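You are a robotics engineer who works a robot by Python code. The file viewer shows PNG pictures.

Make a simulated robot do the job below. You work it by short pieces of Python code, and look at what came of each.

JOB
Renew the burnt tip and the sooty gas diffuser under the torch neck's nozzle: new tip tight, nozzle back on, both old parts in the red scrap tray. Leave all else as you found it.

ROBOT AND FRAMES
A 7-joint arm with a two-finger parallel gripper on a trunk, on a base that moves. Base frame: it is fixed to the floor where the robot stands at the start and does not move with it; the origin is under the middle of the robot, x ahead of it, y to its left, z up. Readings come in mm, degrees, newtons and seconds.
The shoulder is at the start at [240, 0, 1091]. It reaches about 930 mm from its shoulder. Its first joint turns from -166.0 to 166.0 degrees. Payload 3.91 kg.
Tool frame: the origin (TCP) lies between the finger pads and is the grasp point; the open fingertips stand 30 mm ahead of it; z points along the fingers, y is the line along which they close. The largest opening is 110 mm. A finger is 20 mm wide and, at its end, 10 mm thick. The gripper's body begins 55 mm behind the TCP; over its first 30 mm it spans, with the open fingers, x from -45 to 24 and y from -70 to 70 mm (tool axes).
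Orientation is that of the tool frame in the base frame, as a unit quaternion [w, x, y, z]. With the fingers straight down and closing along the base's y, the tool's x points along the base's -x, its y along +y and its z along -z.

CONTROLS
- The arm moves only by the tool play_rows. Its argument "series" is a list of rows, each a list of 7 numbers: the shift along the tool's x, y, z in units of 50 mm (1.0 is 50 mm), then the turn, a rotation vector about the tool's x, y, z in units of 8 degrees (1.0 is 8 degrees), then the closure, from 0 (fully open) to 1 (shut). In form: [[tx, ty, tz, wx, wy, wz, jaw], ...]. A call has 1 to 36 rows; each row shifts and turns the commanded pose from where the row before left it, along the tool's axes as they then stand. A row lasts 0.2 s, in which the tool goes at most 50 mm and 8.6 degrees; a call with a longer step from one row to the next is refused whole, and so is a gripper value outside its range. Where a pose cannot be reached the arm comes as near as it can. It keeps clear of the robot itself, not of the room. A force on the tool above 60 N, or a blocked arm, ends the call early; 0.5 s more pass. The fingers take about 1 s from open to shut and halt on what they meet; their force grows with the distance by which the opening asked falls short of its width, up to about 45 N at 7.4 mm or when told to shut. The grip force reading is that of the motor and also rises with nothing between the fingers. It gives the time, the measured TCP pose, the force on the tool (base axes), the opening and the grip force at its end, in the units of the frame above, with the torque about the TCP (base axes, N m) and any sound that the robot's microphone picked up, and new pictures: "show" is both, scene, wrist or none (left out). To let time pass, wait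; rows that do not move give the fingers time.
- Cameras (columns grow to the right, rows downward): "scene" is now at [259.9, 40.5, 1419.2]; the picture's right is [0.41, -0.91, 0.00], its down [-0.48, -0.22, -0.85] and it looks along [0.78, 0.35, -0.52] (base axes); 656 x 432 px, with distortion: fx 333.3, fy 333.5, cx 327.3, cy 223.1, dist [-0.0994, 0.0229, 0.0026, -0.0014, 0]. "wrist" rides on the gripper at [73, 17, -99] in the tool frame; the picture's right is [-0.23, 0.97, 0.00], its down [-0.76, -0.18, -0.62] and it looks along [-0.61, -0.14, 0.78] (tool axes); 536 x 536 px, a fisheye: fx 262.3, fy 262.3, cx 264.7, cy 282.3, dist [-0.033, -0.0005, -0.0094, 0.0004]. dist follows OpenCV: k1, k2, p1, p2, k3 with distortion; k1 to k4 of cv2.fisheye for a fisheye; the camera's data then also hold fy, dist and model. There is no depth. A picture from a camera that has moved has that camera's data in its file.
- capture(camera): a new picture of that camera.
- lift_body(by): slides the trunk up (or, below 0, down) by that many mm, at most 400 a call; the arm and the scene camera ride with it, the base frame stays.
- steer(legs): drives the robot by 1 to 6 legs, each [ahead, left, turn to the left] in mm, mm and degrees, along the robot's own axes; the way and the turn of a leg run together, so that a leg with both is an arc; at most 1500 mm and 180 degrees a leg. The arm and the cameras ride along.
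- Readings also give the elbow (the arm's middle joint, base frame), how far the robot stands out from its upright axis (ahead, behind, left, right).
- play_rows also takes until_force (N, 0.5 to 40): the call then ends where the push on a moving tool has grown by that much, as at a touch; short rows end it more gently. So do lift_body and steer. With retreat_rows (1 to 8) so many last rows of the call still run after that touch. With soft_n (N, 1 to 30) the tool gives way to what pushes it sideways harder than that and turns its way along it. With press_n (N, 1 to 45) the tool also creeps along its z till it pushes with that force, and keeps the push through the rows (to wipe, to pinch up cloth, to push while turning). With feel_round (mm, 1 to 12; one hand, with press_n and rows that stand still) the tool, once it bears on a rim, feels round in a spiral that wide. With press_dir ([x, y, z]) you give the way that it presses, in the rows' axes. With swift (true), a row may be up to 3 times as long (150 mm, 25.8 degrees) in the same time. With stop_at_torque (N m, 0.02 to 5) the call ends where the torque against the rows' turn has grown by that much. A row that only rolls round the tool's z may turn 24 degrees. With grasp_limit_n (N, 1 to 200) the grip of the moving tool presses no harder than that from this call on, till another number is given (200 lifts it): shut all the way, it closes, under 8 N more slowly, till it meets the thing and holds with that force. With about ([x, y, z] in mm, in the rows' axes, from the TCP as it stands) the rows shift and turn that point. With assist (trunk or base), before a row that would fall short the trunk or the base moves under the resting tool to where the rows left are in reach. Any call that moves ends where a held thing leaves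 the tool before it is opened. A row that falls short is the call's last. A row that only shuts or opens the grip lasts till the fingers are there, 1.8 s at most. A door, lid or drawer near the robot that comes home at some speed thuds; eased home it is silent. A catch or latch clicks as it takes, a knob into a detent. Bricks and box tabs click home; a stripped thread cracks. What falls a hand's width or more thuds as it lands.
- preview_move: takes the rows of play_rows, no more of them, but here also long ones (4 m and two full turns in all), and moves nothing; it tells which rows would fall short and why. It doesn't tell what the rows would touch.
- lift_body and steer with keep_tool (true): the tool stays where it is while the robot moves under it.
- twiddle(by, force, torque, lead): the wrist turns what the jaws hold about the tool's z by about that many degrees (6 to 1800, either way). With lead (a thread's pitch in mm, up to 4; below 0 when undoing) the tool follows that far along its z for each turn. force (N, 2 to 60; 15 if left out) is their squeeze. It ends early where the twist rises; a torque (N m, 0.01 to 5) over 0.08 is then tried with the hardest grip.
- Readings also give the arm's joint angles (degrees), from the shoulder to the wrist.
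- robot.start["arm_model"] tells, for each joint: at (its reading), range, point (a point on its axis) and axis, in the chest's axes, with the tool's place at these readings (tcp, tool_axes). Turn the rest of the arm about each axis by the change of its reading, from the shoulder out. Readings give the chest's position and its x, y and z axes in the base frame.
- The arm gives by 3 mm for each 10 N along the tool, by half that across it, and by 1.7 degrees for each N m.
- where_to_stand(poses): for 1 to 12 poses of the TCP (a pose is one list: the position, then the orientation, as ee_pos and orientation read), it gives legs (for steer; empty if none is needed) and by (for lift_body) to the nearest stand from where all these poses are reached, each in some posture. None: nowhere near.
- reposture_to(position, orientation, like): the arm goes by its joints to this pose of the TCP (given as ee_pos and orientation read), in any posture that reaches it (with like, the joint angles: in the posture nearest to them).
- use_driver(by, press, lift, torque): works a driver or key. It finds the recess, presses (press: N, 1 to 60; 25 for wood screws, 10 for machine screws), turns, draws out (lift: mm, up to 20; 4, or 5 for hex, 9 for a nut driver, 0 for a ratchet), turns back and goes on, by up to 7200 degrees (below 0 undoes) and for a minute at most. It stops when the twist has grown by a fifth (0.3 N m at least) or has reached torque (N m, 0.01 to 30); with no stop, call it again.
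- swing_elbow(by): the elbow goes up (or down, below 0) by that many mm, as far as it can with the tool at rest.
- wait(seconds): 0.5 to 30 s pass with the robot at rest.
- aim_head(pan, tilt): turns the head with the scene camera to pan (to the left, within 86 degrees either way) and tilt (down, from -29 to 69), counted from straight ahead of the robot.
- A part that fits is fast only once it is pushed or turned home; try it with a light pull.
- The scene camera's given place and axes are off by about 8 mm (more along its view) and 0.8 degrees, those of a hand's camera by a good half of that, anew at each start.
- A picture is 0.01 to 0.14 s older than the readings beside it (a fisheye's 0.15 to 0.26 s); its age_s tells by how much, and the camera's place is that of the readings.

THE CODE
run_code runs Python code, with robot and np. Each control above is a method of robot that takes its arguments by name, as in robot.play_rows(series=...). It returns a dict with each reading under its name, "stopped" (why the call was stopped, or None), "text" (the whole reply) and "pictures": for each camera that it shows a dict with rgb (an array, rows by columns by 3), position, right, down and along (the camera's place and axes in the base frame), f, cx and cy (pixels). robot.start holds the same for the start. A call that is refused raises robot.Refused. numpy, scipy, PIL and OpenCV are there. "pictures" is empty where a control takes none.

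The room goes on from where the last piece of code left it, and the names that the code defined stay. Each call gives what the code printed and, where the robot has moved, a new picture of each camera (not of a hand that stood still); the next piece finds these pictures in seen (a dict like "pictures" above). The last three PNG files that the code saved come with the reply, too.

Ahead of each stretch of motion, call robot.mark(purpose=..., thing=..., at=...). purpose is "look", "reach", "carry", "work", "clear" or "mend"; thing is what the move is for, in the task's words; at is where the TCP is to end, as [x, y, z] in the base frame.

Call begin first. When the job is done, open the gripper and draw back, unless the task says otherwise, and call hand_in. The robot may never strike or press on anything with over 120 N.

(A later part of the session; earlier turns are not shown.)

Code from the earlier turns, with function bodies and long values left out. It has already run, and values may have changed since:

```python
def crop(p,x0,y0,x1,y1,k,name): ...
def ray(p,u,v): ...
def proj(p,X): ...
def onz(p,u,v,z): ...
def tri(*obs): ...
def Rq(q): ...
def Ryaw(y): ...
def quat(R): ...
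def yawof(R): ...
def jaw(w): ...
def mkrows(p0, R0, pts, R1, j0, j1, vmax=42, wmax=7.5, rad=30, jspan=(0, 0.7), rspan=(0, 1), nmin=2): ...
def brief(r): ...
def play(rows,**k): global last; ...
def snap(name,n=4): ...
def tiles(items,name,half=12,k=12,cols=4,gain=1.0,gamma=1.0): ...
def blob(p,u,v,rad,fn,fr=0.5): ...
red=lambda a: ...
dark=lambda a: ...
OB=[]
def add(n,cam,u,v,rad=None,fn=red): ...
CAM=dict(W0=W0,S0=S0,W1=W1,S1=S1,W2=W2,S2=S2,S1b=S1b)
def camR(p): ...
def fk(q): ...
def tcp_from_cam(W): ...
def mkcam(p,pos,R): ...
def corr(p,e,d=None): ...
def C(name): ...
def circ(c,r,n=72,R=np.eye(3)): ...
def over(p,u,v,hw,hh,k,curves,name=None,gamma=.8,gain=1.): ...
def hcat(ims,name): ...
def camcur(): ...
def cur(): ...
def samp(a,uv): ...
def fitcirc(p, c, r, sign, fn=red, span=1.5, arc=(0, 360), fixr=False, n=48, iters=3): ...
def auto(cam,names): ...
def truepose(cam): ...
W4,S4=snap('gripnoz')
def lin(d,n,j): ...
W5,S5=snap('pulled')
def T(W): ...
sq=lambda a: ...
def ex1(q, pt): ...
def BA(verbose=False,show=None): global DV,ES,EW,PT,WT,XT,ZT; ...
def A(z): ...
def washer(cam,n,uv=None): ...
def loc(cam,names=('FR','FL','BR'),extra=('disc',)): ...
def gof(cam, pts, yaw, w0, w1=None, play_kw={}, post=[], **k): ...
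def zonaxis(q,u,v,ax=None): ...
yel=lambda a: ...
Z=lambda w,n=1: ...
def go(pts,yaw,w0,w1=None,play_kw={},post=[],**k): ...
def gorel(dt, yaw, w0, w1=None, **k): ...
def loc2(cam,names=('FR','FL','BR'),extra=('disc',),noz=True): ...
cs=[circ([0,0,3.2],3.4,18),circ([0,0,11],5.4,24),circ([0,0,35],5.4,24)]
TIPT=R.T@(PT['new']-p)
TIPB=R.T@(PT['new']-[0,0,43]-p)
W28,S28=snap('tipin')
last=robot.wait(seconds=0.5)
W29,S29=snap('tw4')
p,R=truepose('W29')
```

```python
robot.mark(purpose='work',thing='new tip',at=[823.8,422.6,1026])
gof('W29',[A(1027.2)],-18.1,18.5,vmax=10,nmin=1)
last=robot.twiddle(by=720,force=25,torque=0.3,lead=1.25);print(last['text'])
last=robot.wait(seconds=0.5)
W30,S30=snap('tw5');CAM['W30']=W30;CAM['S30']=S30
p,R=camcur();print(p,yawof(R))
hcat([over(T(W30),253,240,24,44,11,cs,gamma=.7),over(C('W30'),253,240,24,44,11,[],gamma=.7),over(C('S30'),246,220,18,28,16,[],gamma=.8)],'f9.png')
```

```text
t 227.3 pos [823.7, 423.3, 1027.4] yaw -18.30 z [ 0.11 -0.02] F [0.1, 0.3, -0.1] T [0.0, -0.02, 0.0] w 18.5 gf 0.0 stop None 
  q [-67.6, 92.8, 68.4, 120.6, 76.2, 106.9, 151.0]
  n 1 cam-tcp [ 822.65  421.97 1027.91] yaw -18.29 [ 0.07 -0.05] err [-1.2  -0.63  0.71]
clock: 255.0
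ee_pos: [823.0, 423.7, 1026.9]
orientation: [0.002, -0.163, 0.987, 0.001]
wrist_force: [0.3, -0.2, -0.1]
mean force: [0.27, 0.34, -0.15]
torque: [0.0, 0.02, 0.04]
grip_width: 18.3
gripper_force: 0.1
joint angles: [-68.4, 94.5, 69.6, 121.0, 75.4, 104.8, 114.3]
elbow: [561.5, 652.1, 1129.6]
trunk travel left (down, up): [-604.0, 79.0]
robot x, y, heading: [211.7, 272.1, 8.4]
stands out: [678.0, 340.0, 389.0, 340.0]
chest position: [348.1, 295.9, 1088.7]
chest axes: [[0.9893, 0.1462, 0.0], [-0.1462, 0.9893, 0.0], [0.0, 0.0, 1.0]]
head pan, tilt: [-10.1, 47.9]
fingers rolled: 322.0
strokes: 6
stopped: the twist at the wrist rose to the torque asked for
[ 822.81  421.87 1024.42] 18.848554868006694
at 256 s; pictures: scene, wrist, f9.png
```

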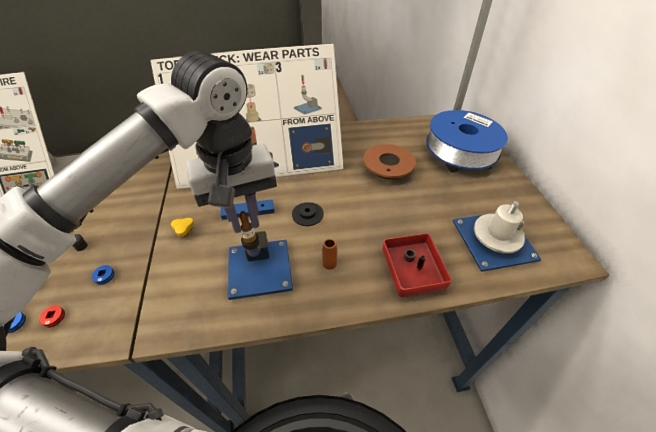

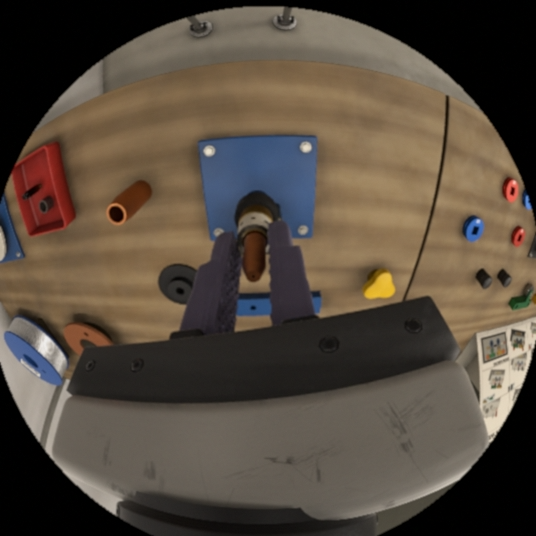

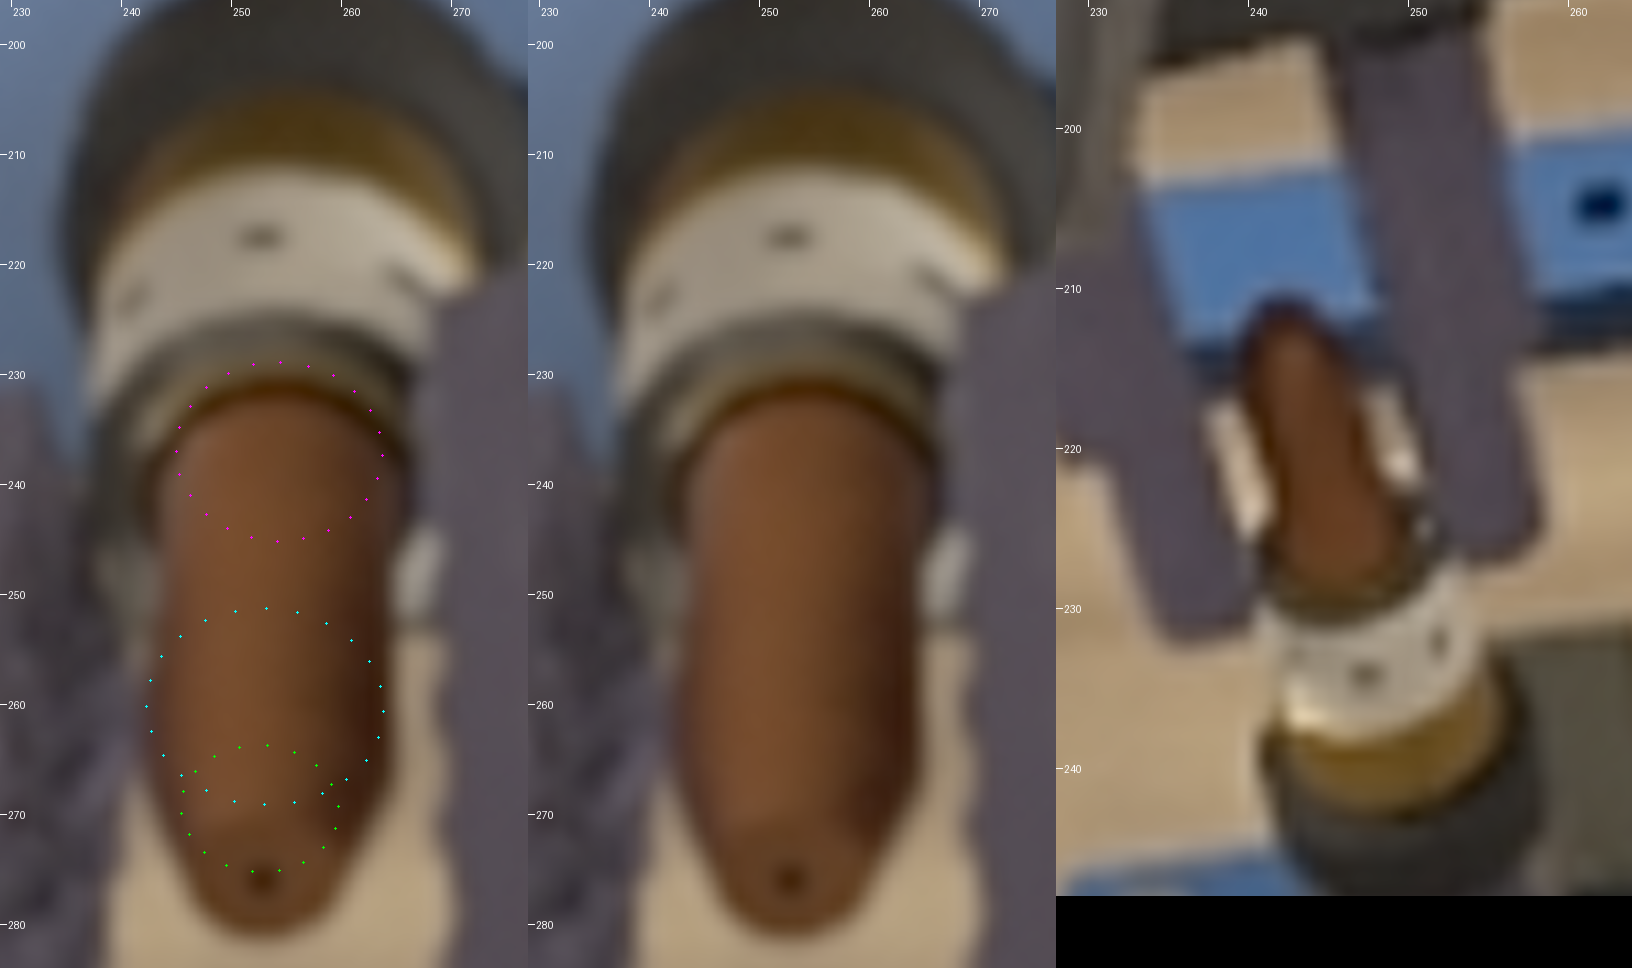

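```python
loc2('W30',('FR','FL'),extra=());BA(show=['noz','noz2'])
p,R=truepose('W30');print(p,np.degrees(R[:2,2]),R.T@(A(1007)-p))
print('new top',zonaxis(C('W30'),252.8,276.0))
cs=[circ(A(1025),3.4,18),circ(A(992),5.4,24),circ(A(992),7.6,36),circ(A(974),10.4,36)]
hcat([over(C(c_),254,243,24,44,11,cs,gamma=.6) for c_ in('W9','W29','W30')],'g1.png')
```

```text
FR [ 0.46 -0.07  0.  ] 5.76 0.10 36
FL [ 0.44 -0.42  0.  ] 5.75 0.10 36
EW [ 4.93  0.35  1.94 -0.3   0.37  0.1 ] [0.19 0.64 0.84 0.07 0.06 0.06] cam in tool [ 70.49  21.44 -97.7 ]
noz [ 823.85  422.49 1027.01] [0.4  0.38 1.16]
noz2 [846.87 286.21 912.61] [0.26 0.25 1.08]
[ 822.45  421.98 1024.87] [0.15 0.02] [-1.48  0.14 17.88]
new top (np.float64(1024.794449724727), array([ 0.01, -0.34]))
at 256 s; pictures: g1.png
```

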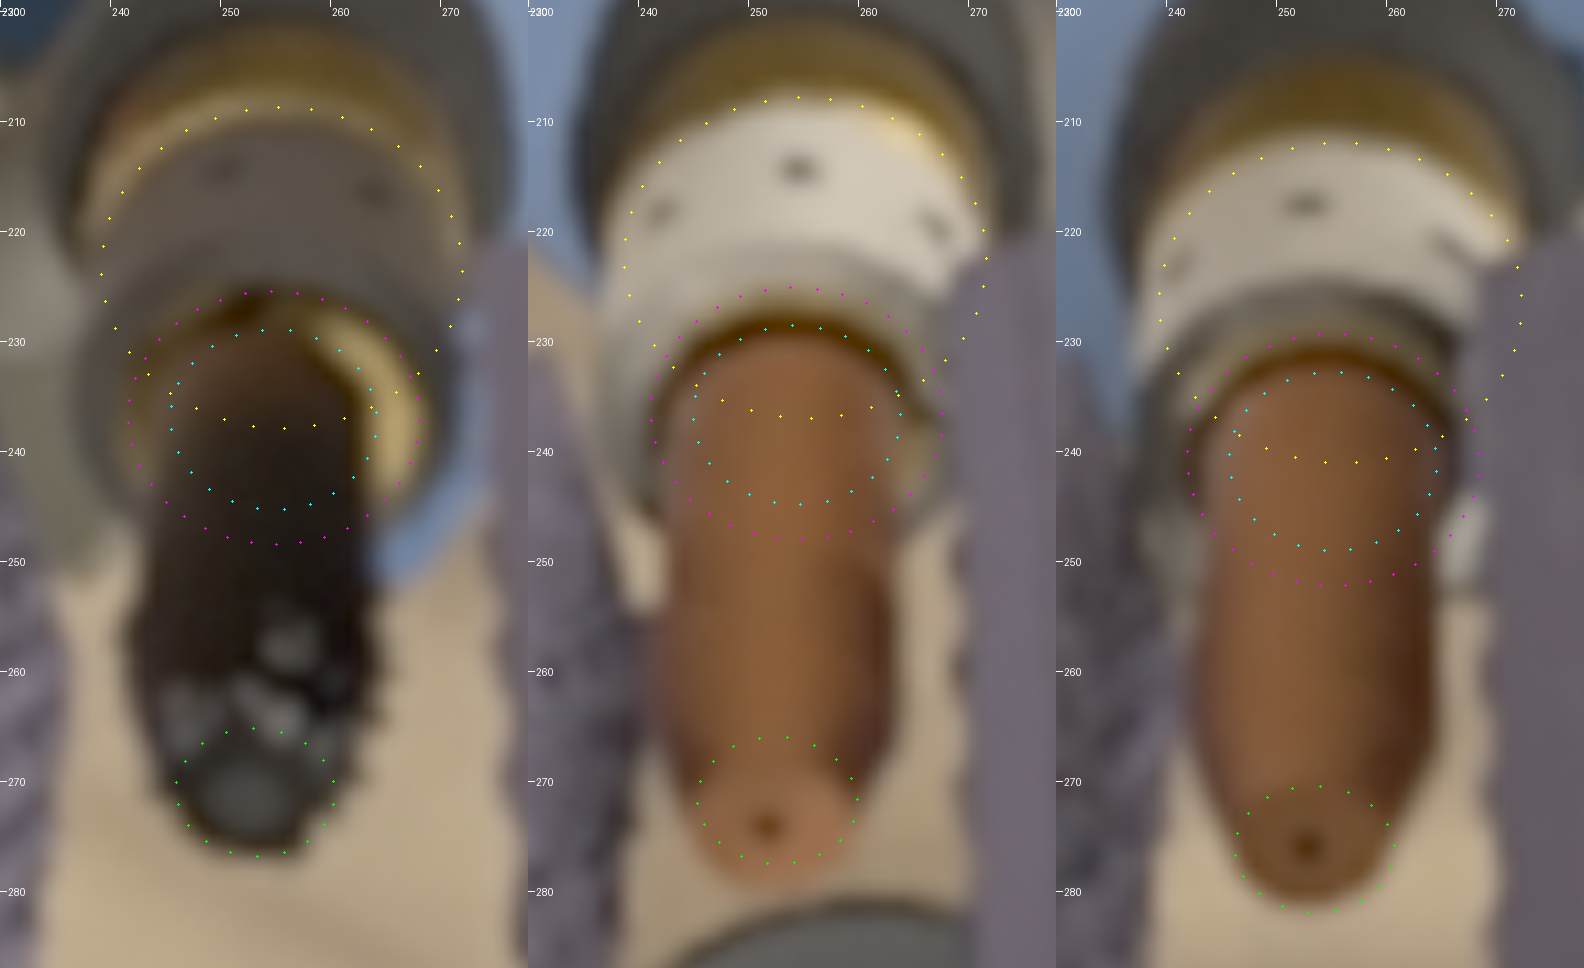

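```python
N2=PT['noz2']
robot.mark(purpose='reach',thing="torch neck's nozzle",at=[float(N2[0]),float(N2[1]),897])
gof('W30',[[p[0]+.5,p[1],1092],[N2[0],N2[1],1060],[N2[0],N2[1],897]],20,18.5,44,rad=[28,70],jspan=(.12,1),vmax=36,post=Z(44,1))
W31,S31=snap('nozaround');CAM['W31']=W31;CAM['S31']=S31
loc2('W31',('FR','BR'),extra=());BA(show=['noz2'])
p,R=truepose('W31');print(p,np.degrees(R[:2,2]),R.T@(PT['noz2']-p),DV['W31'])
N2=PT['noz2']
over(C('W31'),250,265,50,80,6,[circ(N2,9,36),circ(N2-[0,0,66.5],14.5,36)],'g2.png',gamma=.6)
```

```text
t 258.4 pos [846.1, 288.3, 895.1] yaw 19.92 z [ 0.04 -0.23] F [0.1, -0.1, -0.2] T [-0.02, -0.01, 0.02] w 44.5 gf 0.0 stop None 
  q [-50.4, 99.0, 92.8, 124.1, 84.0, 82.5, 95.5]
  n 13 cam-tcp [846.73 287.48 897.21] yaw 19.80 [ 0.03 -0.17] err [-0.15  1.27  0.21]
FR [0.6  0.32 0.  ] 5.64 0.07 36
BR [0.51 0.16 0.  ] 5.81 0.47 36
EW [ 4.94  0.31  1.88 -0.32  0.37  0.09] [0.18 0.64 0.84 0.06 0.06 0.06] cam in tool [ 70.56  21.46 -97.73]
noz2 [846.93 286.18 912.61] [0.26 0.22 1.07]
[846.37 287.44 897.09] [ 0.02 -0.2 ] [ -0.08  -1.44 -15.52] [-0.34 -0.02 -0.11 -0.02  0.01  0.02]
at 258 s; pictures: scene, wrist, g2.png
```

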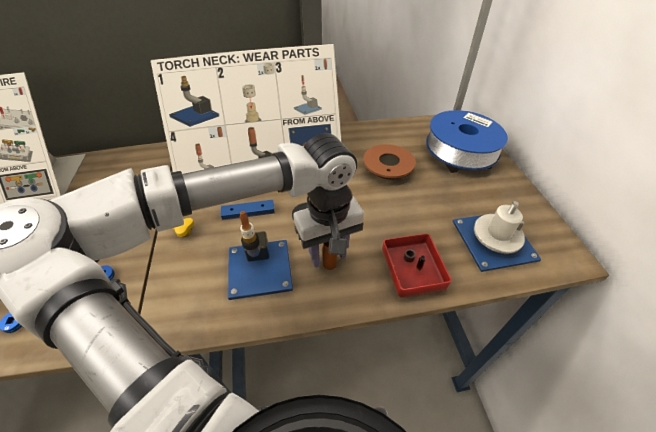

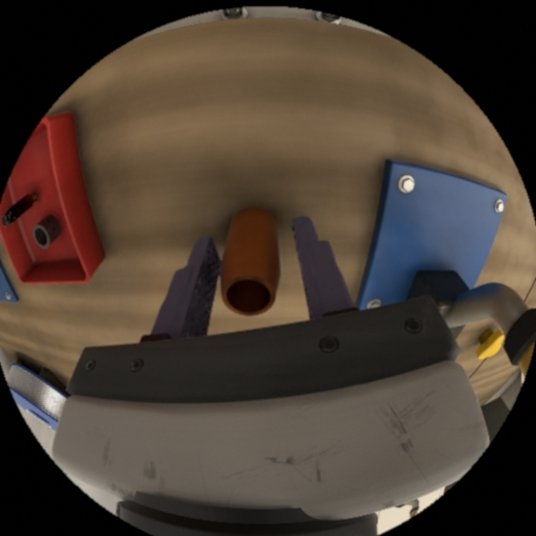

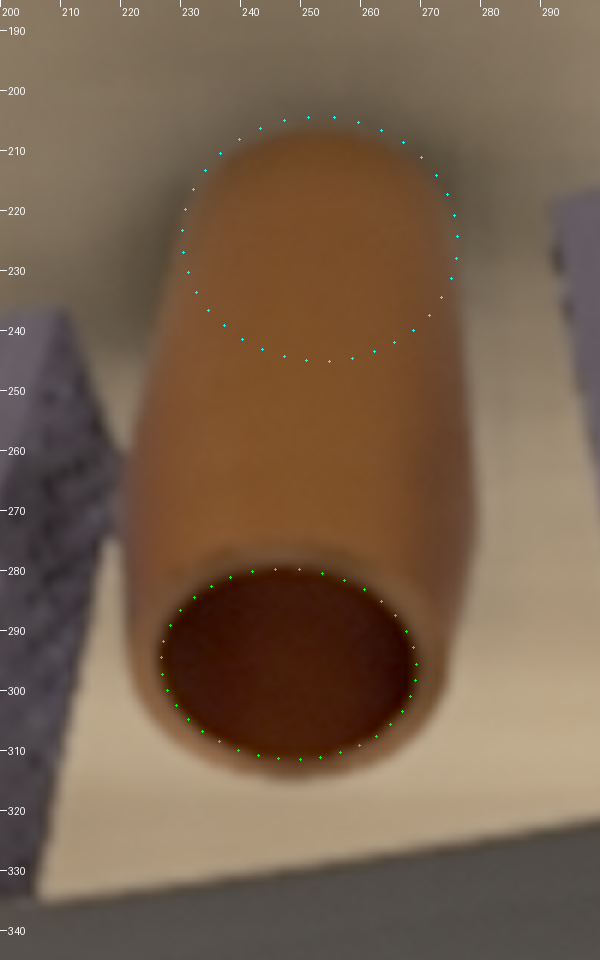

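```python
OB[:]=[o for o in OB if o[:2]!=('BR','W31')]
play([[0,-1.4/50,0,0,0,0,1]]+Z(0,3))
W32,S32=snap('nozgrip2');CAM['W32']=W32
robot.mark(purpose='carry',thing="torch neck's nozzle",at=[823.8,422.5,1082])
p0,_=cur()
go([[p0[0],p0[1],1105],A(1118),A(1082)],53,0,rad=[70,28],rspan=(.15,.85),vmax=36,post=Z(0,2))
W33,S33=snap('nozover');CAM['W33']=W33;CAM['S33']=S33
loc2('W33',noz=False);BA(show=['noz'])
p,R=truepose('W33');print(p,np.degrees(R[:2,2]),p+R@[0,0,51])
for W in(W32,W33):
    q=T(W);print(fitcirc(q,[0,0,-15.5],9.1,1,fn=sq))
cs=[circ([0,0,-15.5],9,36),circ([0,0,51],14,36)]
hcat([over(T(W),250,255,45,75,6,cs,gamma=.6) for W in(W32,W33)]+[over(C('S33'),240,205,24,45,10,[circ(p+R@[0,0,51],14,36),circ(p+R@[0,0,-15.5],9,36)])],'g3.png')
```

```text
t 259.5 pos [847.5, 287.2, 897.6] yaw 19.92 z [ 0.04 -0.23] F [-0.3, 0.3, 0.0] T [-0.01, -0.01, 0.0] w 28.2 gf 44.7 stop None 
  q [-50.2, 99.0, 92.8, 124.0, 84.0, 82.5, 95.3]
t 262.6 pos [824.3, 422.2, 1084.4] yaw 52.82 z [0.1  0.31] F [0.2, -0.5, -1.0] T [0.0, -0.02, -0.01] w 28.2 gf 45.1 stop None 
  q [-71.3, 109.6, 69.8, 116.3, 63.6, 98.4, 85.0]
  n 15 cam-tcp [ 824.65  420.78 1082.7 ] yaw 52.83 [-0.    0.36] err [ 0.8  -1.82  0.7 ]
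FR [0.71 0.43 0.  ] 5.84 0.09 36
FL [0.86 0.19 0.  ] 5.74 0.14 36
BR [0.57 0.51 0.  ] 5.79 0.16 36
EW [ 4.94  0.34  1.89 -0.31  0.37  0.09] [0.18 0.64 0.84 0.06 0.06 0.06] cam in tool [ 70.52  21.45 -97.74]
noz [ 823.86  422.48 1027.07] [0.4  0.37 1.15]
[ 824.17  420.54 1082.92] [-0.04  0.33] [ 824.14  420.83 1031.92]
(array([ -0.56,  -0.12, -15.5 ]), np.float64(9.16031735583675), 0.07229477865924114, 45)
(array([ -0.59,  -0.21, -15.5 ]), np.float64(9.18905939177767), 0.07422216728489975, 47)
at 263 s; pictures: scene, wrist, g3.png
```

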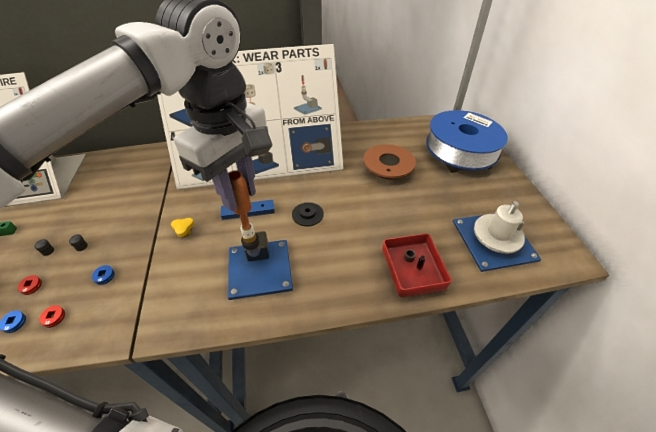

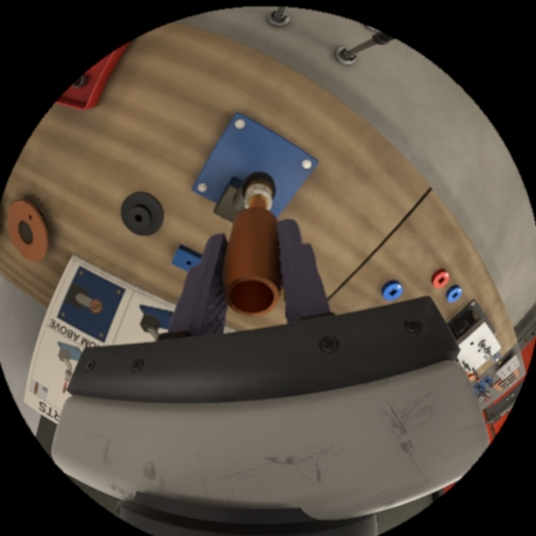

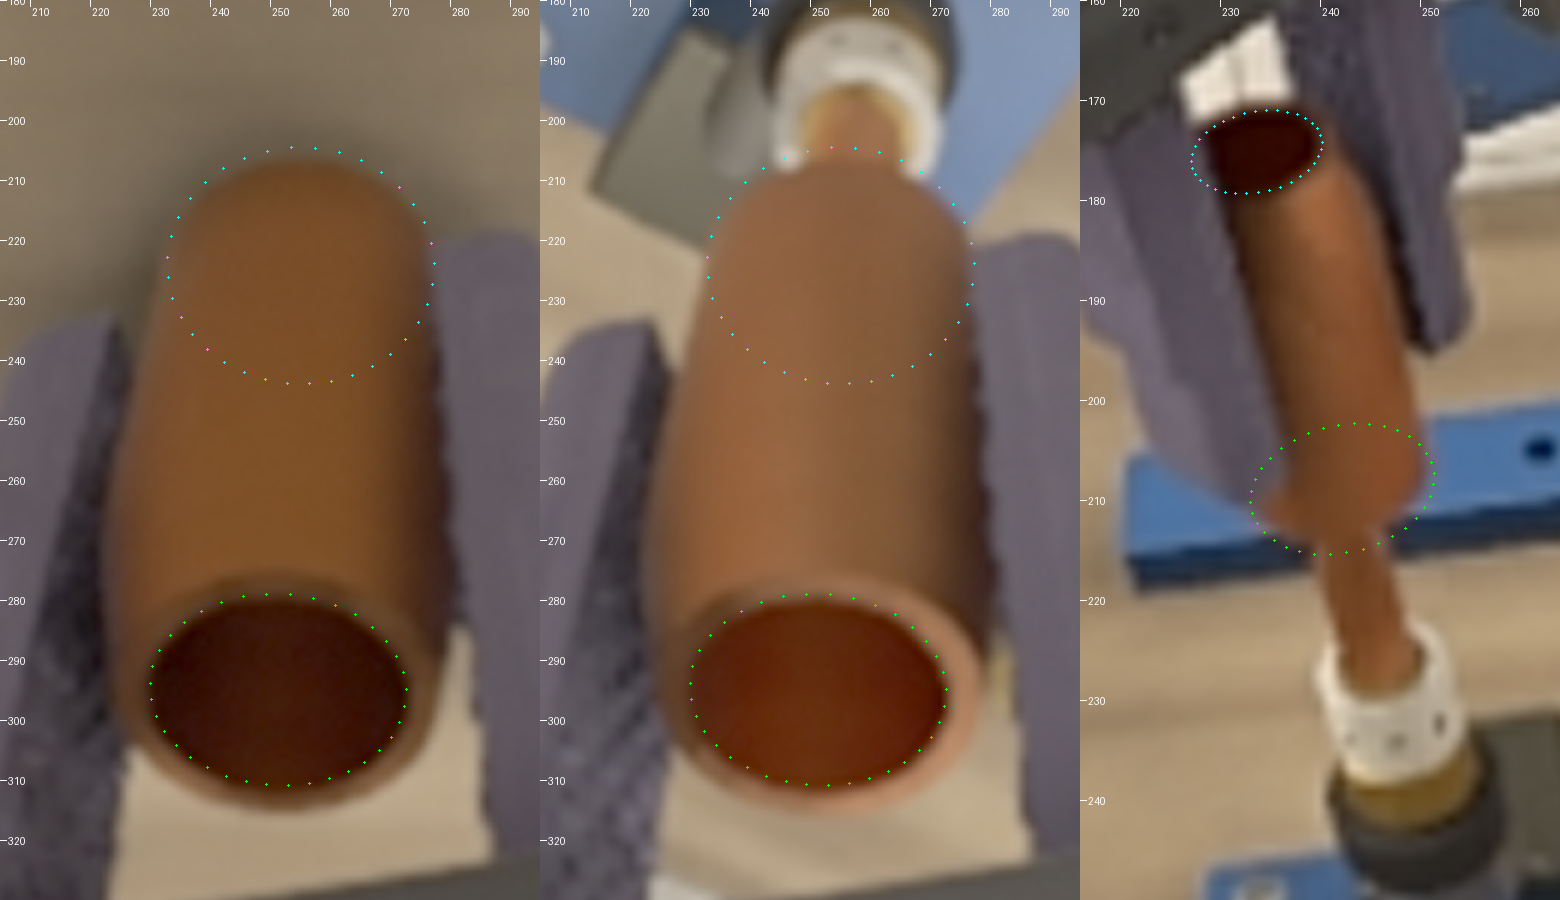

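```python
p4,R4=truepose('W4');print('W4 top in tool',R4.T@(PT['noz']-p4))
rb=lambda a:(a[...,0]-a[...,2])
for c_ in('W3','W4'):
    q=C(c_);d=q['position']-A(990);a=np.degrees(np.arctan2(d[1],d[0]))
    print(c_,fitcirc(q,A(962),14,-1,fn=rb,arc=(a-55,a+55),fixr=True,span=2.5))
q=C('W31');d=q['position']-N2;a=np.degrees(np.arctan2(d[1],d[0]));print(fitcirc(q,N2-[0,0,65],14,-1,fn=rb,arc=(a-55,a+55),fixr=True,span=2.5),N2)
NB=fitcirc(T(W32),[0,0,49.5],14,-1,fn=rb,arc=(17-55,17+55),fixr=True,span=2.5);print(NB)
NOZT=np.array([-.5,0,49.5])
R1=Ryaw(53);tg=np.r_[823.85,422.55,995.5]-R1@NOZT
robot.mark(purpose='carry',thing="torch neck's nozzle",at=list(map(float,tg)))
gof('W33',[tg],53,0,vmax=14,post=Z(0,2))
W34,S34=snap('nozlow');CAM['W34']=W34;CAM['S34']=S34
loc2('W34',noz=False);BA(show=['noz'])
p,R=truepose('W34');print(p,np.degrees(R[:2,2]),p+R@NOZT)
```

```text
W4 top in tool [  1.49  -0.15 -22.76]
W3 (array([823.47, 422.3 , 962.  ]), 14, 0.4212312395487834, 45)
W4 (array([823.37, 422.32, 962.  ]), 14, 0.43353350728240203, 45)
(array([847.18, 286.07, 847.61]), 14, 0.13916414237685637, 48) [846.93 286.18 912.61]
(array([-0.76, -0.08, 49.5 ]), 14, 0.15501877713703582, 48)
t 264.1 pos [822.9, 422.7, 1045.1] yaw 53.49 z [-0.05 -0.15] F [0.4, 0.3, -1.8] T [0.01, -0.02, 0.02] w 28.2 gf 44.3 stop None 
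  q [-71.8, 106.8, 73.5, 119.4, 67.1, 95.3, 83.8]
  n 7 cam-tcp [ 822.51  421.62 1046.57] yaw 53.39 [ 0.01 -0.17] err [-1.04 -0.53  1.57]
FR [-0.83  0.11  0.  ] 5.71 0.10 36
FL [-0.8   0.41  0.  ] 5.75 0.08 36
BR [-0.22  0.32  0.  ] 5.88 0.13 36
EW [ 4.94  0.33  1.88 -0.31  0.37  0.09] [0.18 0.64 0.84 0.06 0.06 0.06] cam in tool [ 70.54  21.46 -97.73]
noz [ 823.84  422.49 1027.08] [0.4  0.37 1.15]
[ 823.07  421.49 1046.07] [ 0.03 -0.18] [823.4  421.74 996.57]
at 264 s; pictures: scene, wrist
```

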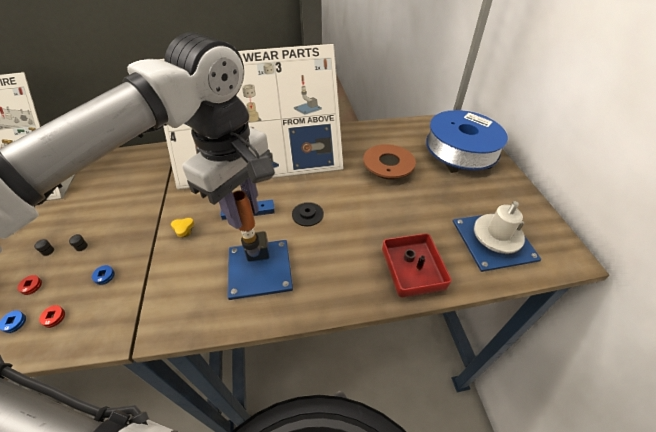

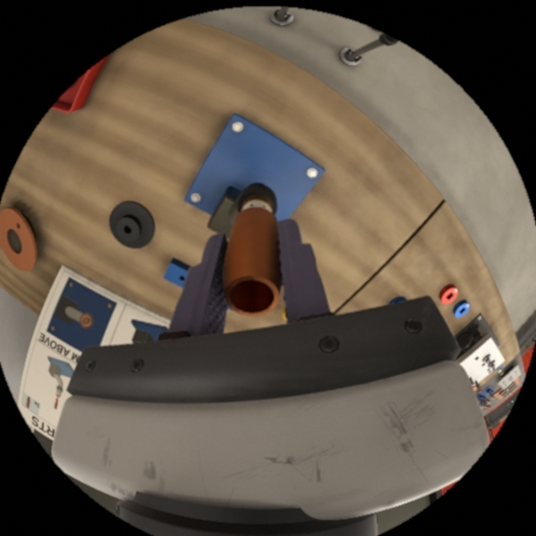

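```python
robot.mark(purpose='carry',thing="torch neck's nozzle",at=[823.5,422.2,1012])
play(lin([.4,.8,-3.5],1,1)+lin([0,0,-33],10,1),until_force=4);print(last['text'][-200:])
W35,S35=snap('nozon');CAM['W35']=W35;CAM['S35']=S35
loc2('W35',noz=False);BA(show=['noz'])
p,R=truepose('W35');print(p,np.degrees(R[:2,2]),p+R@NOZT)
print(fitcirc(T(W35),[0,0,-15.5],9.1,1,fn=sq))
hcat([over(T(W),250,255,45,75,6,[],gamma=.6) for W in(W5,W35)]+[over(C('S35'),245,225,24,45,10,[])],'g4.png')
```

```text
t 266.6 pos [824.1, 423.3, 1018.9] yaw 53.49 z [-0.05 -0.15] F [0.1, -0.7, -4.3] T [0.01, -0.05, 0.04] w 28.2 gf 45.3 stop stopped in row 10: the force on the tool changed by as much as was asked; the commanded pose now lies on the row's line, as far along as the tool got 
  q [-71.9, 105.0, 76.4, 121.1, 70.1, 93.4, 83.3]
.0003, 0.0001, 1.0]]
head pan, tilt: [-10.1, 47.9]
stopped in row 10: the force on the tool changed by as much as was asked; the commanded pose now lies on the row's line, as far along as the tool got
FR [ 0.81 -0.42  0.  ] 5.78 0.07 36
FL [ 1.15 -0.33  0.  ] 5.82 0.10 36
BR [ 0.9  -0.55  0.  ] 5.72 0.11 36
EW [ 4.93  0.34  1.88 -0.31  0.37  0.09] [0.18 0.64 0.84 0.06 0.06 0.06] cam in tool [ 70.53  21.45 -97.74]
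noz [ 823.87  422.47 1027.1 ] [0.4  0.37 1.15]
[ 823.45  421.97 1018.9 ] [ 0.03 -0.19] [823.77 422.2  969.4 ]
(array([ -0.62,  -0.18, -15.5 ]), np.float64(9.121116531295744), 0.13672953063832613, 43)
at 267 s; pictures: scene, wrist, g4.png
```

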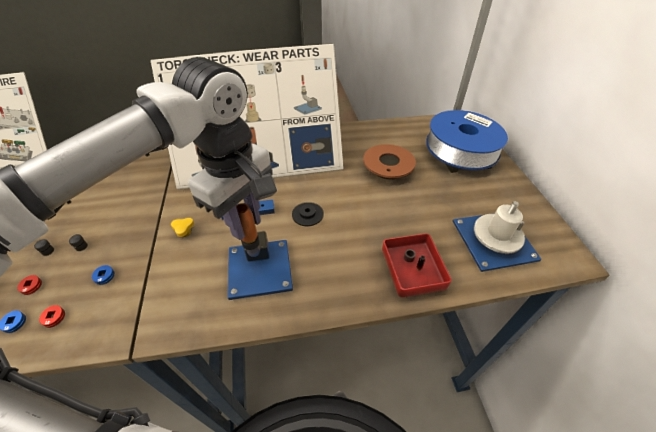

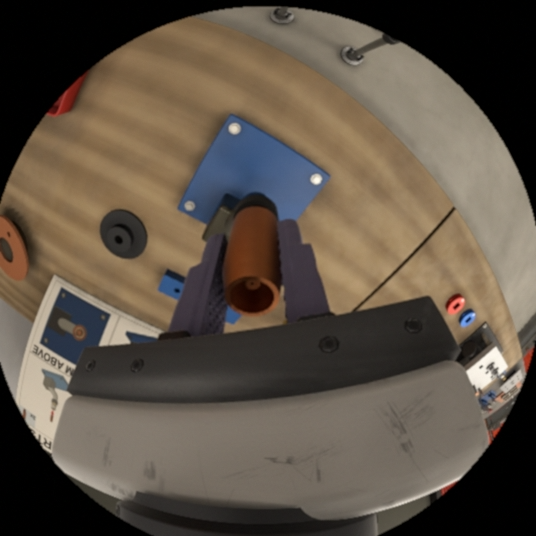

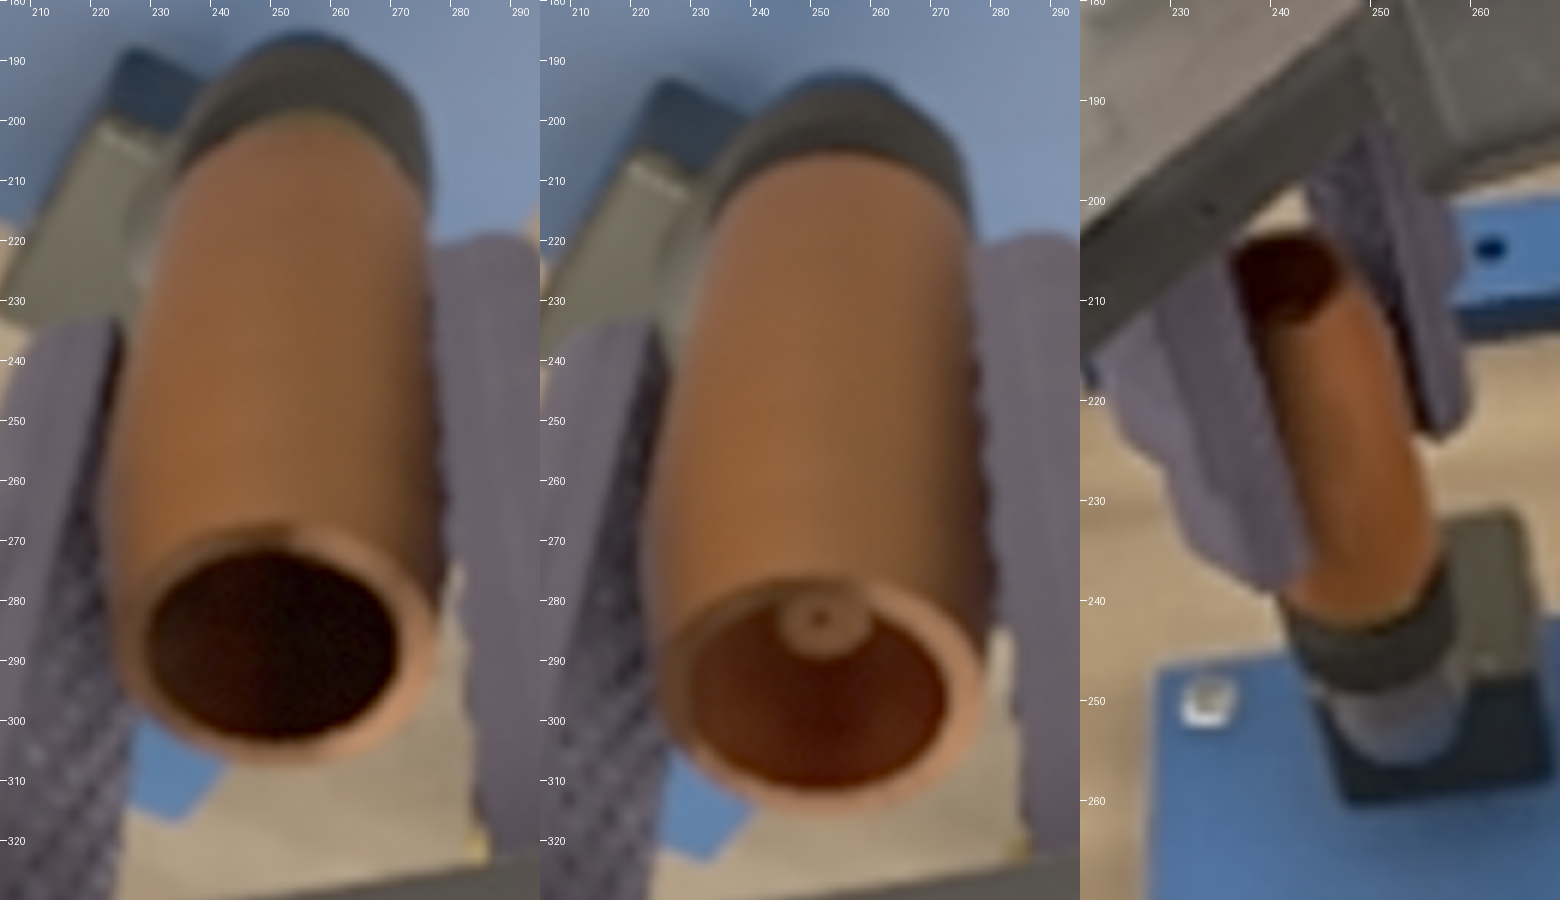

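```python
robot.mark(purpose='work',thing="torch neck's nozzle",at=[823.5,422.2,1011])
play(lin([0,.2,-21],10,1)+Z(0,1),until_force=36);print(last['text'])
W36,S36=snap('nozpress');CAM['W36']=W36;CAM['S36']=S36
loc2('W36',noz=False);BA(show=['noz'])
p,R=truepose('W36');print(p,np.degrees(R[:2,2]))
hcat([over(T(W),250,265,45,75,6,[],gamma=.6) for W in(W4,W36)]+[over(C(c_),245,225,24,45,10,[]) for c_ in('S3','S36')],'g5.png')
```

```text
t 268.9 pos [824.1, 423.1, 1011.2] yaw 53.49 z [0.51 0.  ] F [0.0, -1.9, 27.8] T [0.05, 0.13, 0.0] w 28.2 gf 45.1 stop None 
  q [-71.8, 104.4, 77.4, 121.6, 71.3, 92.7, 83.1]
clock: 268.9
ee_pos: [824.1, 423.1, 1011.2]
orientation: [0.004, -0.45, 0.893, -0.002]
wrist_force: [0.0, -1.9, 27.8]
torque: [0.05, 0.13, 0.0]
grip_width: 28.2
gripper_force: 45.1
joint angles: [-71.8, 104.4, 77.4, 121.6, 71.3, 92.7, 83.1]
elbow: [540.9, 645.4, 1186.2]
joints allow a turn about the tool's z of: [90.0, -100.0]
trunk travel left (down, up): [-604.0, 78.0]
robot x, y, heading: [211.7, 272.1, 8.4]
stands out: [685.0, 340.0, 390.0, 340.0]
chest position: [347.4, 295.1, 1090.0]
chest axes: [[0.9893, 0.1462, 0.002], [-0.1462, 0.9893, 0.0004], [-0.0019, -0.0007, 1.0]]
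head pan, tilt: [-10.1, 47.9]
heard: snap
FR [ 0.37 -0.71  0.  ] 5.81 0.08 36
FL [ 0.42 -0.52  0.  ] 5.73 0.07 36
BR [ 0.9  -0.55  0.  ] 5.84 0.16 36
EW [ 4.92  0.34  1.88 -0.31  0.38  0.1 ] [0.18 0.64 0.84 0.06 0.06 0.06] cam in tool [ 70.53  21.44 -97.74]
noz [ 823.88  422.45 1027.13] [0.4  0.37 1.15]
[ 823.06  421.69 1012.17] [0.35 0.02]
at 269 s; pictures: scene, wrist
```

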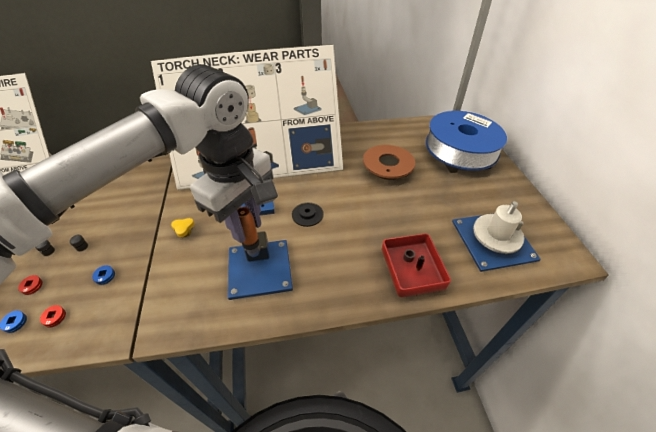

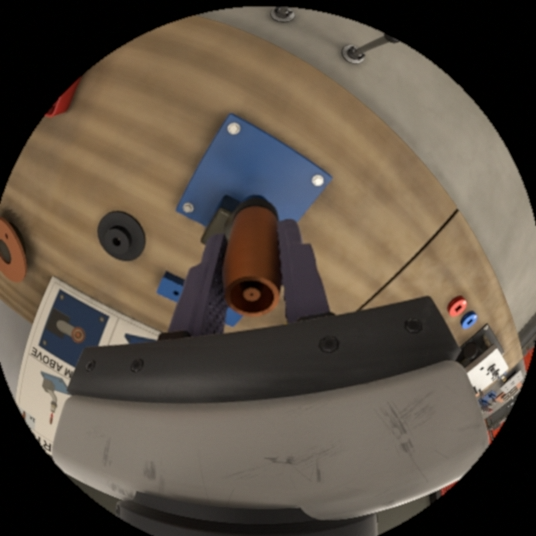

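```python
robot.mark(purpose='work',thing="torch neck's nozzle",at=[823.5,422.2,1012])
play(lin([0,0,11],4,1)+Z(0,2));print(last.get('mean force'),last['text'][-50:])
f=last['mean force'][2]
if f>-4:
    play(lin([0,0,min(4,max(1.5,(f+5.5)*.36))],2,1)+Z(0,2));print(last.get('mean force'),last['text'][-50:])
W37,S37=snap('nozpull');CAM['W37']=W37;CAM['S37']=S37
loc2('W37',noz=False);BA(show=['noz'])
p,R=truepose('W37');print(p,np.degrees(R[:2,2]))
for c_ in('W3','W4','W36','W37'): print(c_,fitcirc(C(c_),PT['noz'],9,1,fn=sq))
hcat([over(T(W),250,265,45,75,6,[],gamma=.6) for W in(W4,W37)]+[over(C(c_),245,225,24,45,10,[]) for c_ in('S3','S37')],'g6.png')
```

```text
t 270.2 pos [824.2, 423.1, 1011.2] yaw 53.49 z [0.36 0.05] F [0.3, -3.0, 1.2] T [0.0, -0.02, 0.02] w 28.2 gf 45.0 stop None 
  q [-71.9, 104.5, 77.2, 121.7, 71.1, 92.8, 83.1]
[-0.93, -2.85, 0.83] 0001, -0.0003, 1.0]]
head pan, tilt: [-10.1, 47.9]
t 271.1 pos [824.2, 423.2, 1011.2] yaw 53.39 z [ 0.05 -0.1 ] F [-1.0, -2.9, -3.1] T [0.0, -0.04, 0.01] w 28.2 gf 45.0 stop None 
  q [-71.9, 104.5, 77.2, 121.6, 71.0, 92.8, 83.2]
[-0.33, -3.14, -3.77] 0002, -0.0002, 1.0]]
head pan, tilt: [-10.1, 47.9]
FR [0.25 0.56 0.  ] 5.78 0.08 36
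FL [0.31 0.71 0.  ] 5.84 0.08 36
BR [0.36 0.77 0.  ] 5.89 0.11 36
EW [ 4.93  0.34  1.87 -0.31  0.37  0.1 ] [0.18 0.64 0.84 0.06 0.06 0.06] cam in tool [ 70.54  21.45 -97.75]
noz [ 823.89  422.46 1027.14] [0.4  0.37 1.15]
[ 823.48  422.08 1011.87] [ 0.06 -0.18]
W3 (array([ 823.81,  422.44, 1027.14]), np.float64(8.968522457212574), 0.12871451538865422, 48)
W4 (array([ 823.94,  422.38, 1027.14]), np.float64(9.006757999864366), 0.11168149232881197, 48)
W36 (array([ 823.92,  422.46, 1027.14]), np.float64(9.113153732463177), 0.12749871098814766, 48)
W37 (array([ 824.21,  422.71, 1027.14]), np.float64(9.061781206927293), 0.12919968792013983, 48)
at 271 s; pictures: scene, wrist
```

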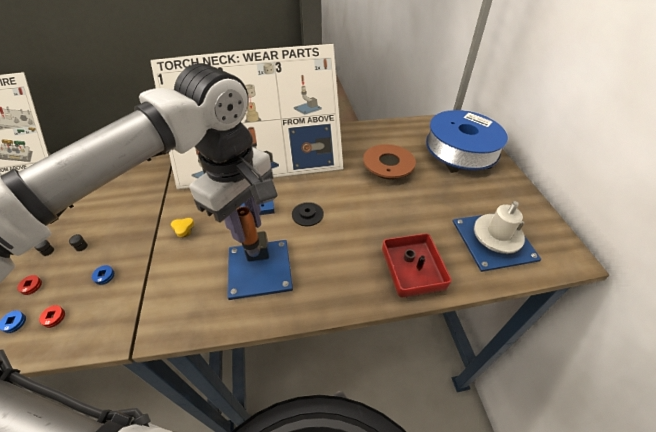

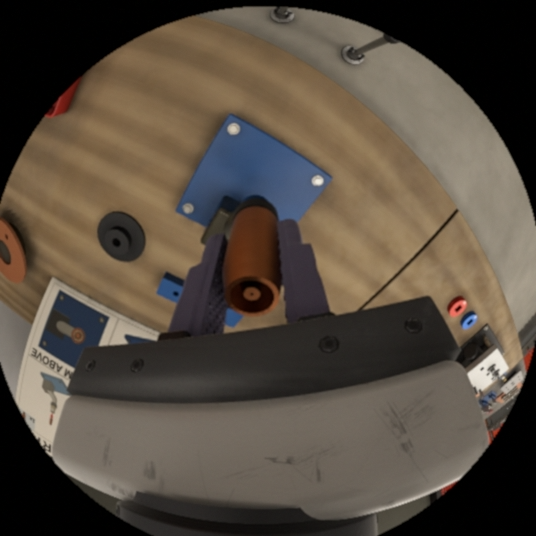

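```python
robot.mark(purpose='clear',thing="torch neck's nozzle",at=[775,412,1130])
play(Z(60,2))
p0,_=cur()
go([[p0[0],p0[1],1115],[775,412,1130]],53,110,rad=40,vmax=34)
W38,S38=snap('end');CAM['W38']=W38;CAM['S38']=S38
loc2('W38',noz=False);BA(show=['noz'])
print(fitcirc(C('W38'),PT['noz'],8.8,1,fn=sq),fitcirc(C('W2'),PT['noz'],8.8,1,fn=sq))
hcat([over(C(c_),320,235,160,75,3,[],gamma=1) for c_ in('S2','S38')],'h1.png')
u,v=proj(C('W38'),A(1000))[0]
hcat([over(C('W38'),u,v,30,45,10,[],gamma=.8)]+[over(C(c_),245,225,24,45,10,[]) for c_ in('S2','S38')],'h2.png')
```

```text
t 272.1 pos [823.0, 424.2, 1012.1] yaw 53.39 z [ 0.05 -0.1 ] F [0.1, 0.1, -0.2] T [0.0, 0.02, 0.03] w 60.7 gf 0.1 stop None 
  q [-72.0, 104.5, 77.1, 121.5, 70.9, 92.9, 83.3]
t 273.9 pos [774.9, 411.7, 1130.1] yaw 52.82 z [-0.21 -0.1 ] F [0.7, -0.4, 0.5] T [0.02, -0.01, -0.01] w 110.0 gf 0.1 stop None 
  q [-76.2, 111.2, 60.2, 119.7, 55.8, 103.0, 82.3]
  n 7 cam-tcp [ 774.71  410.61 1131.13] yaw 52.87 [-0.24 -0.17] err [-0.29 -1.39  1.13]
FR [-1.23 -0.9   0.  ] 5.81 0.22 36
FL [-1.36 -0.79  0.  ] 5.70 0.17 36
BR [-1.07 -0.57  0.  ] 5.84 0.17 36
EW [ 4.93  0.3   1.83 -0.33  0.37  0.09] [0.18 0.64 0.84 0.06 0.06 0.06] cam in tool [ 70.59  21.46 -97.76]
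noz [ 823.86  422.46 1027.12] [0.4  0.37 1.15]
(array([ 824.52,  422.77, 1027.12]), np.float64(8.521677673253015), 0.1713631451636208, 48) (array([ 824.02,  422.58, 1027.12]), np.float64(8.46509445800292), 0.1632330914614193, 48)
at 274 s; pictures: scene, wrist, h1.png, h2.png
```

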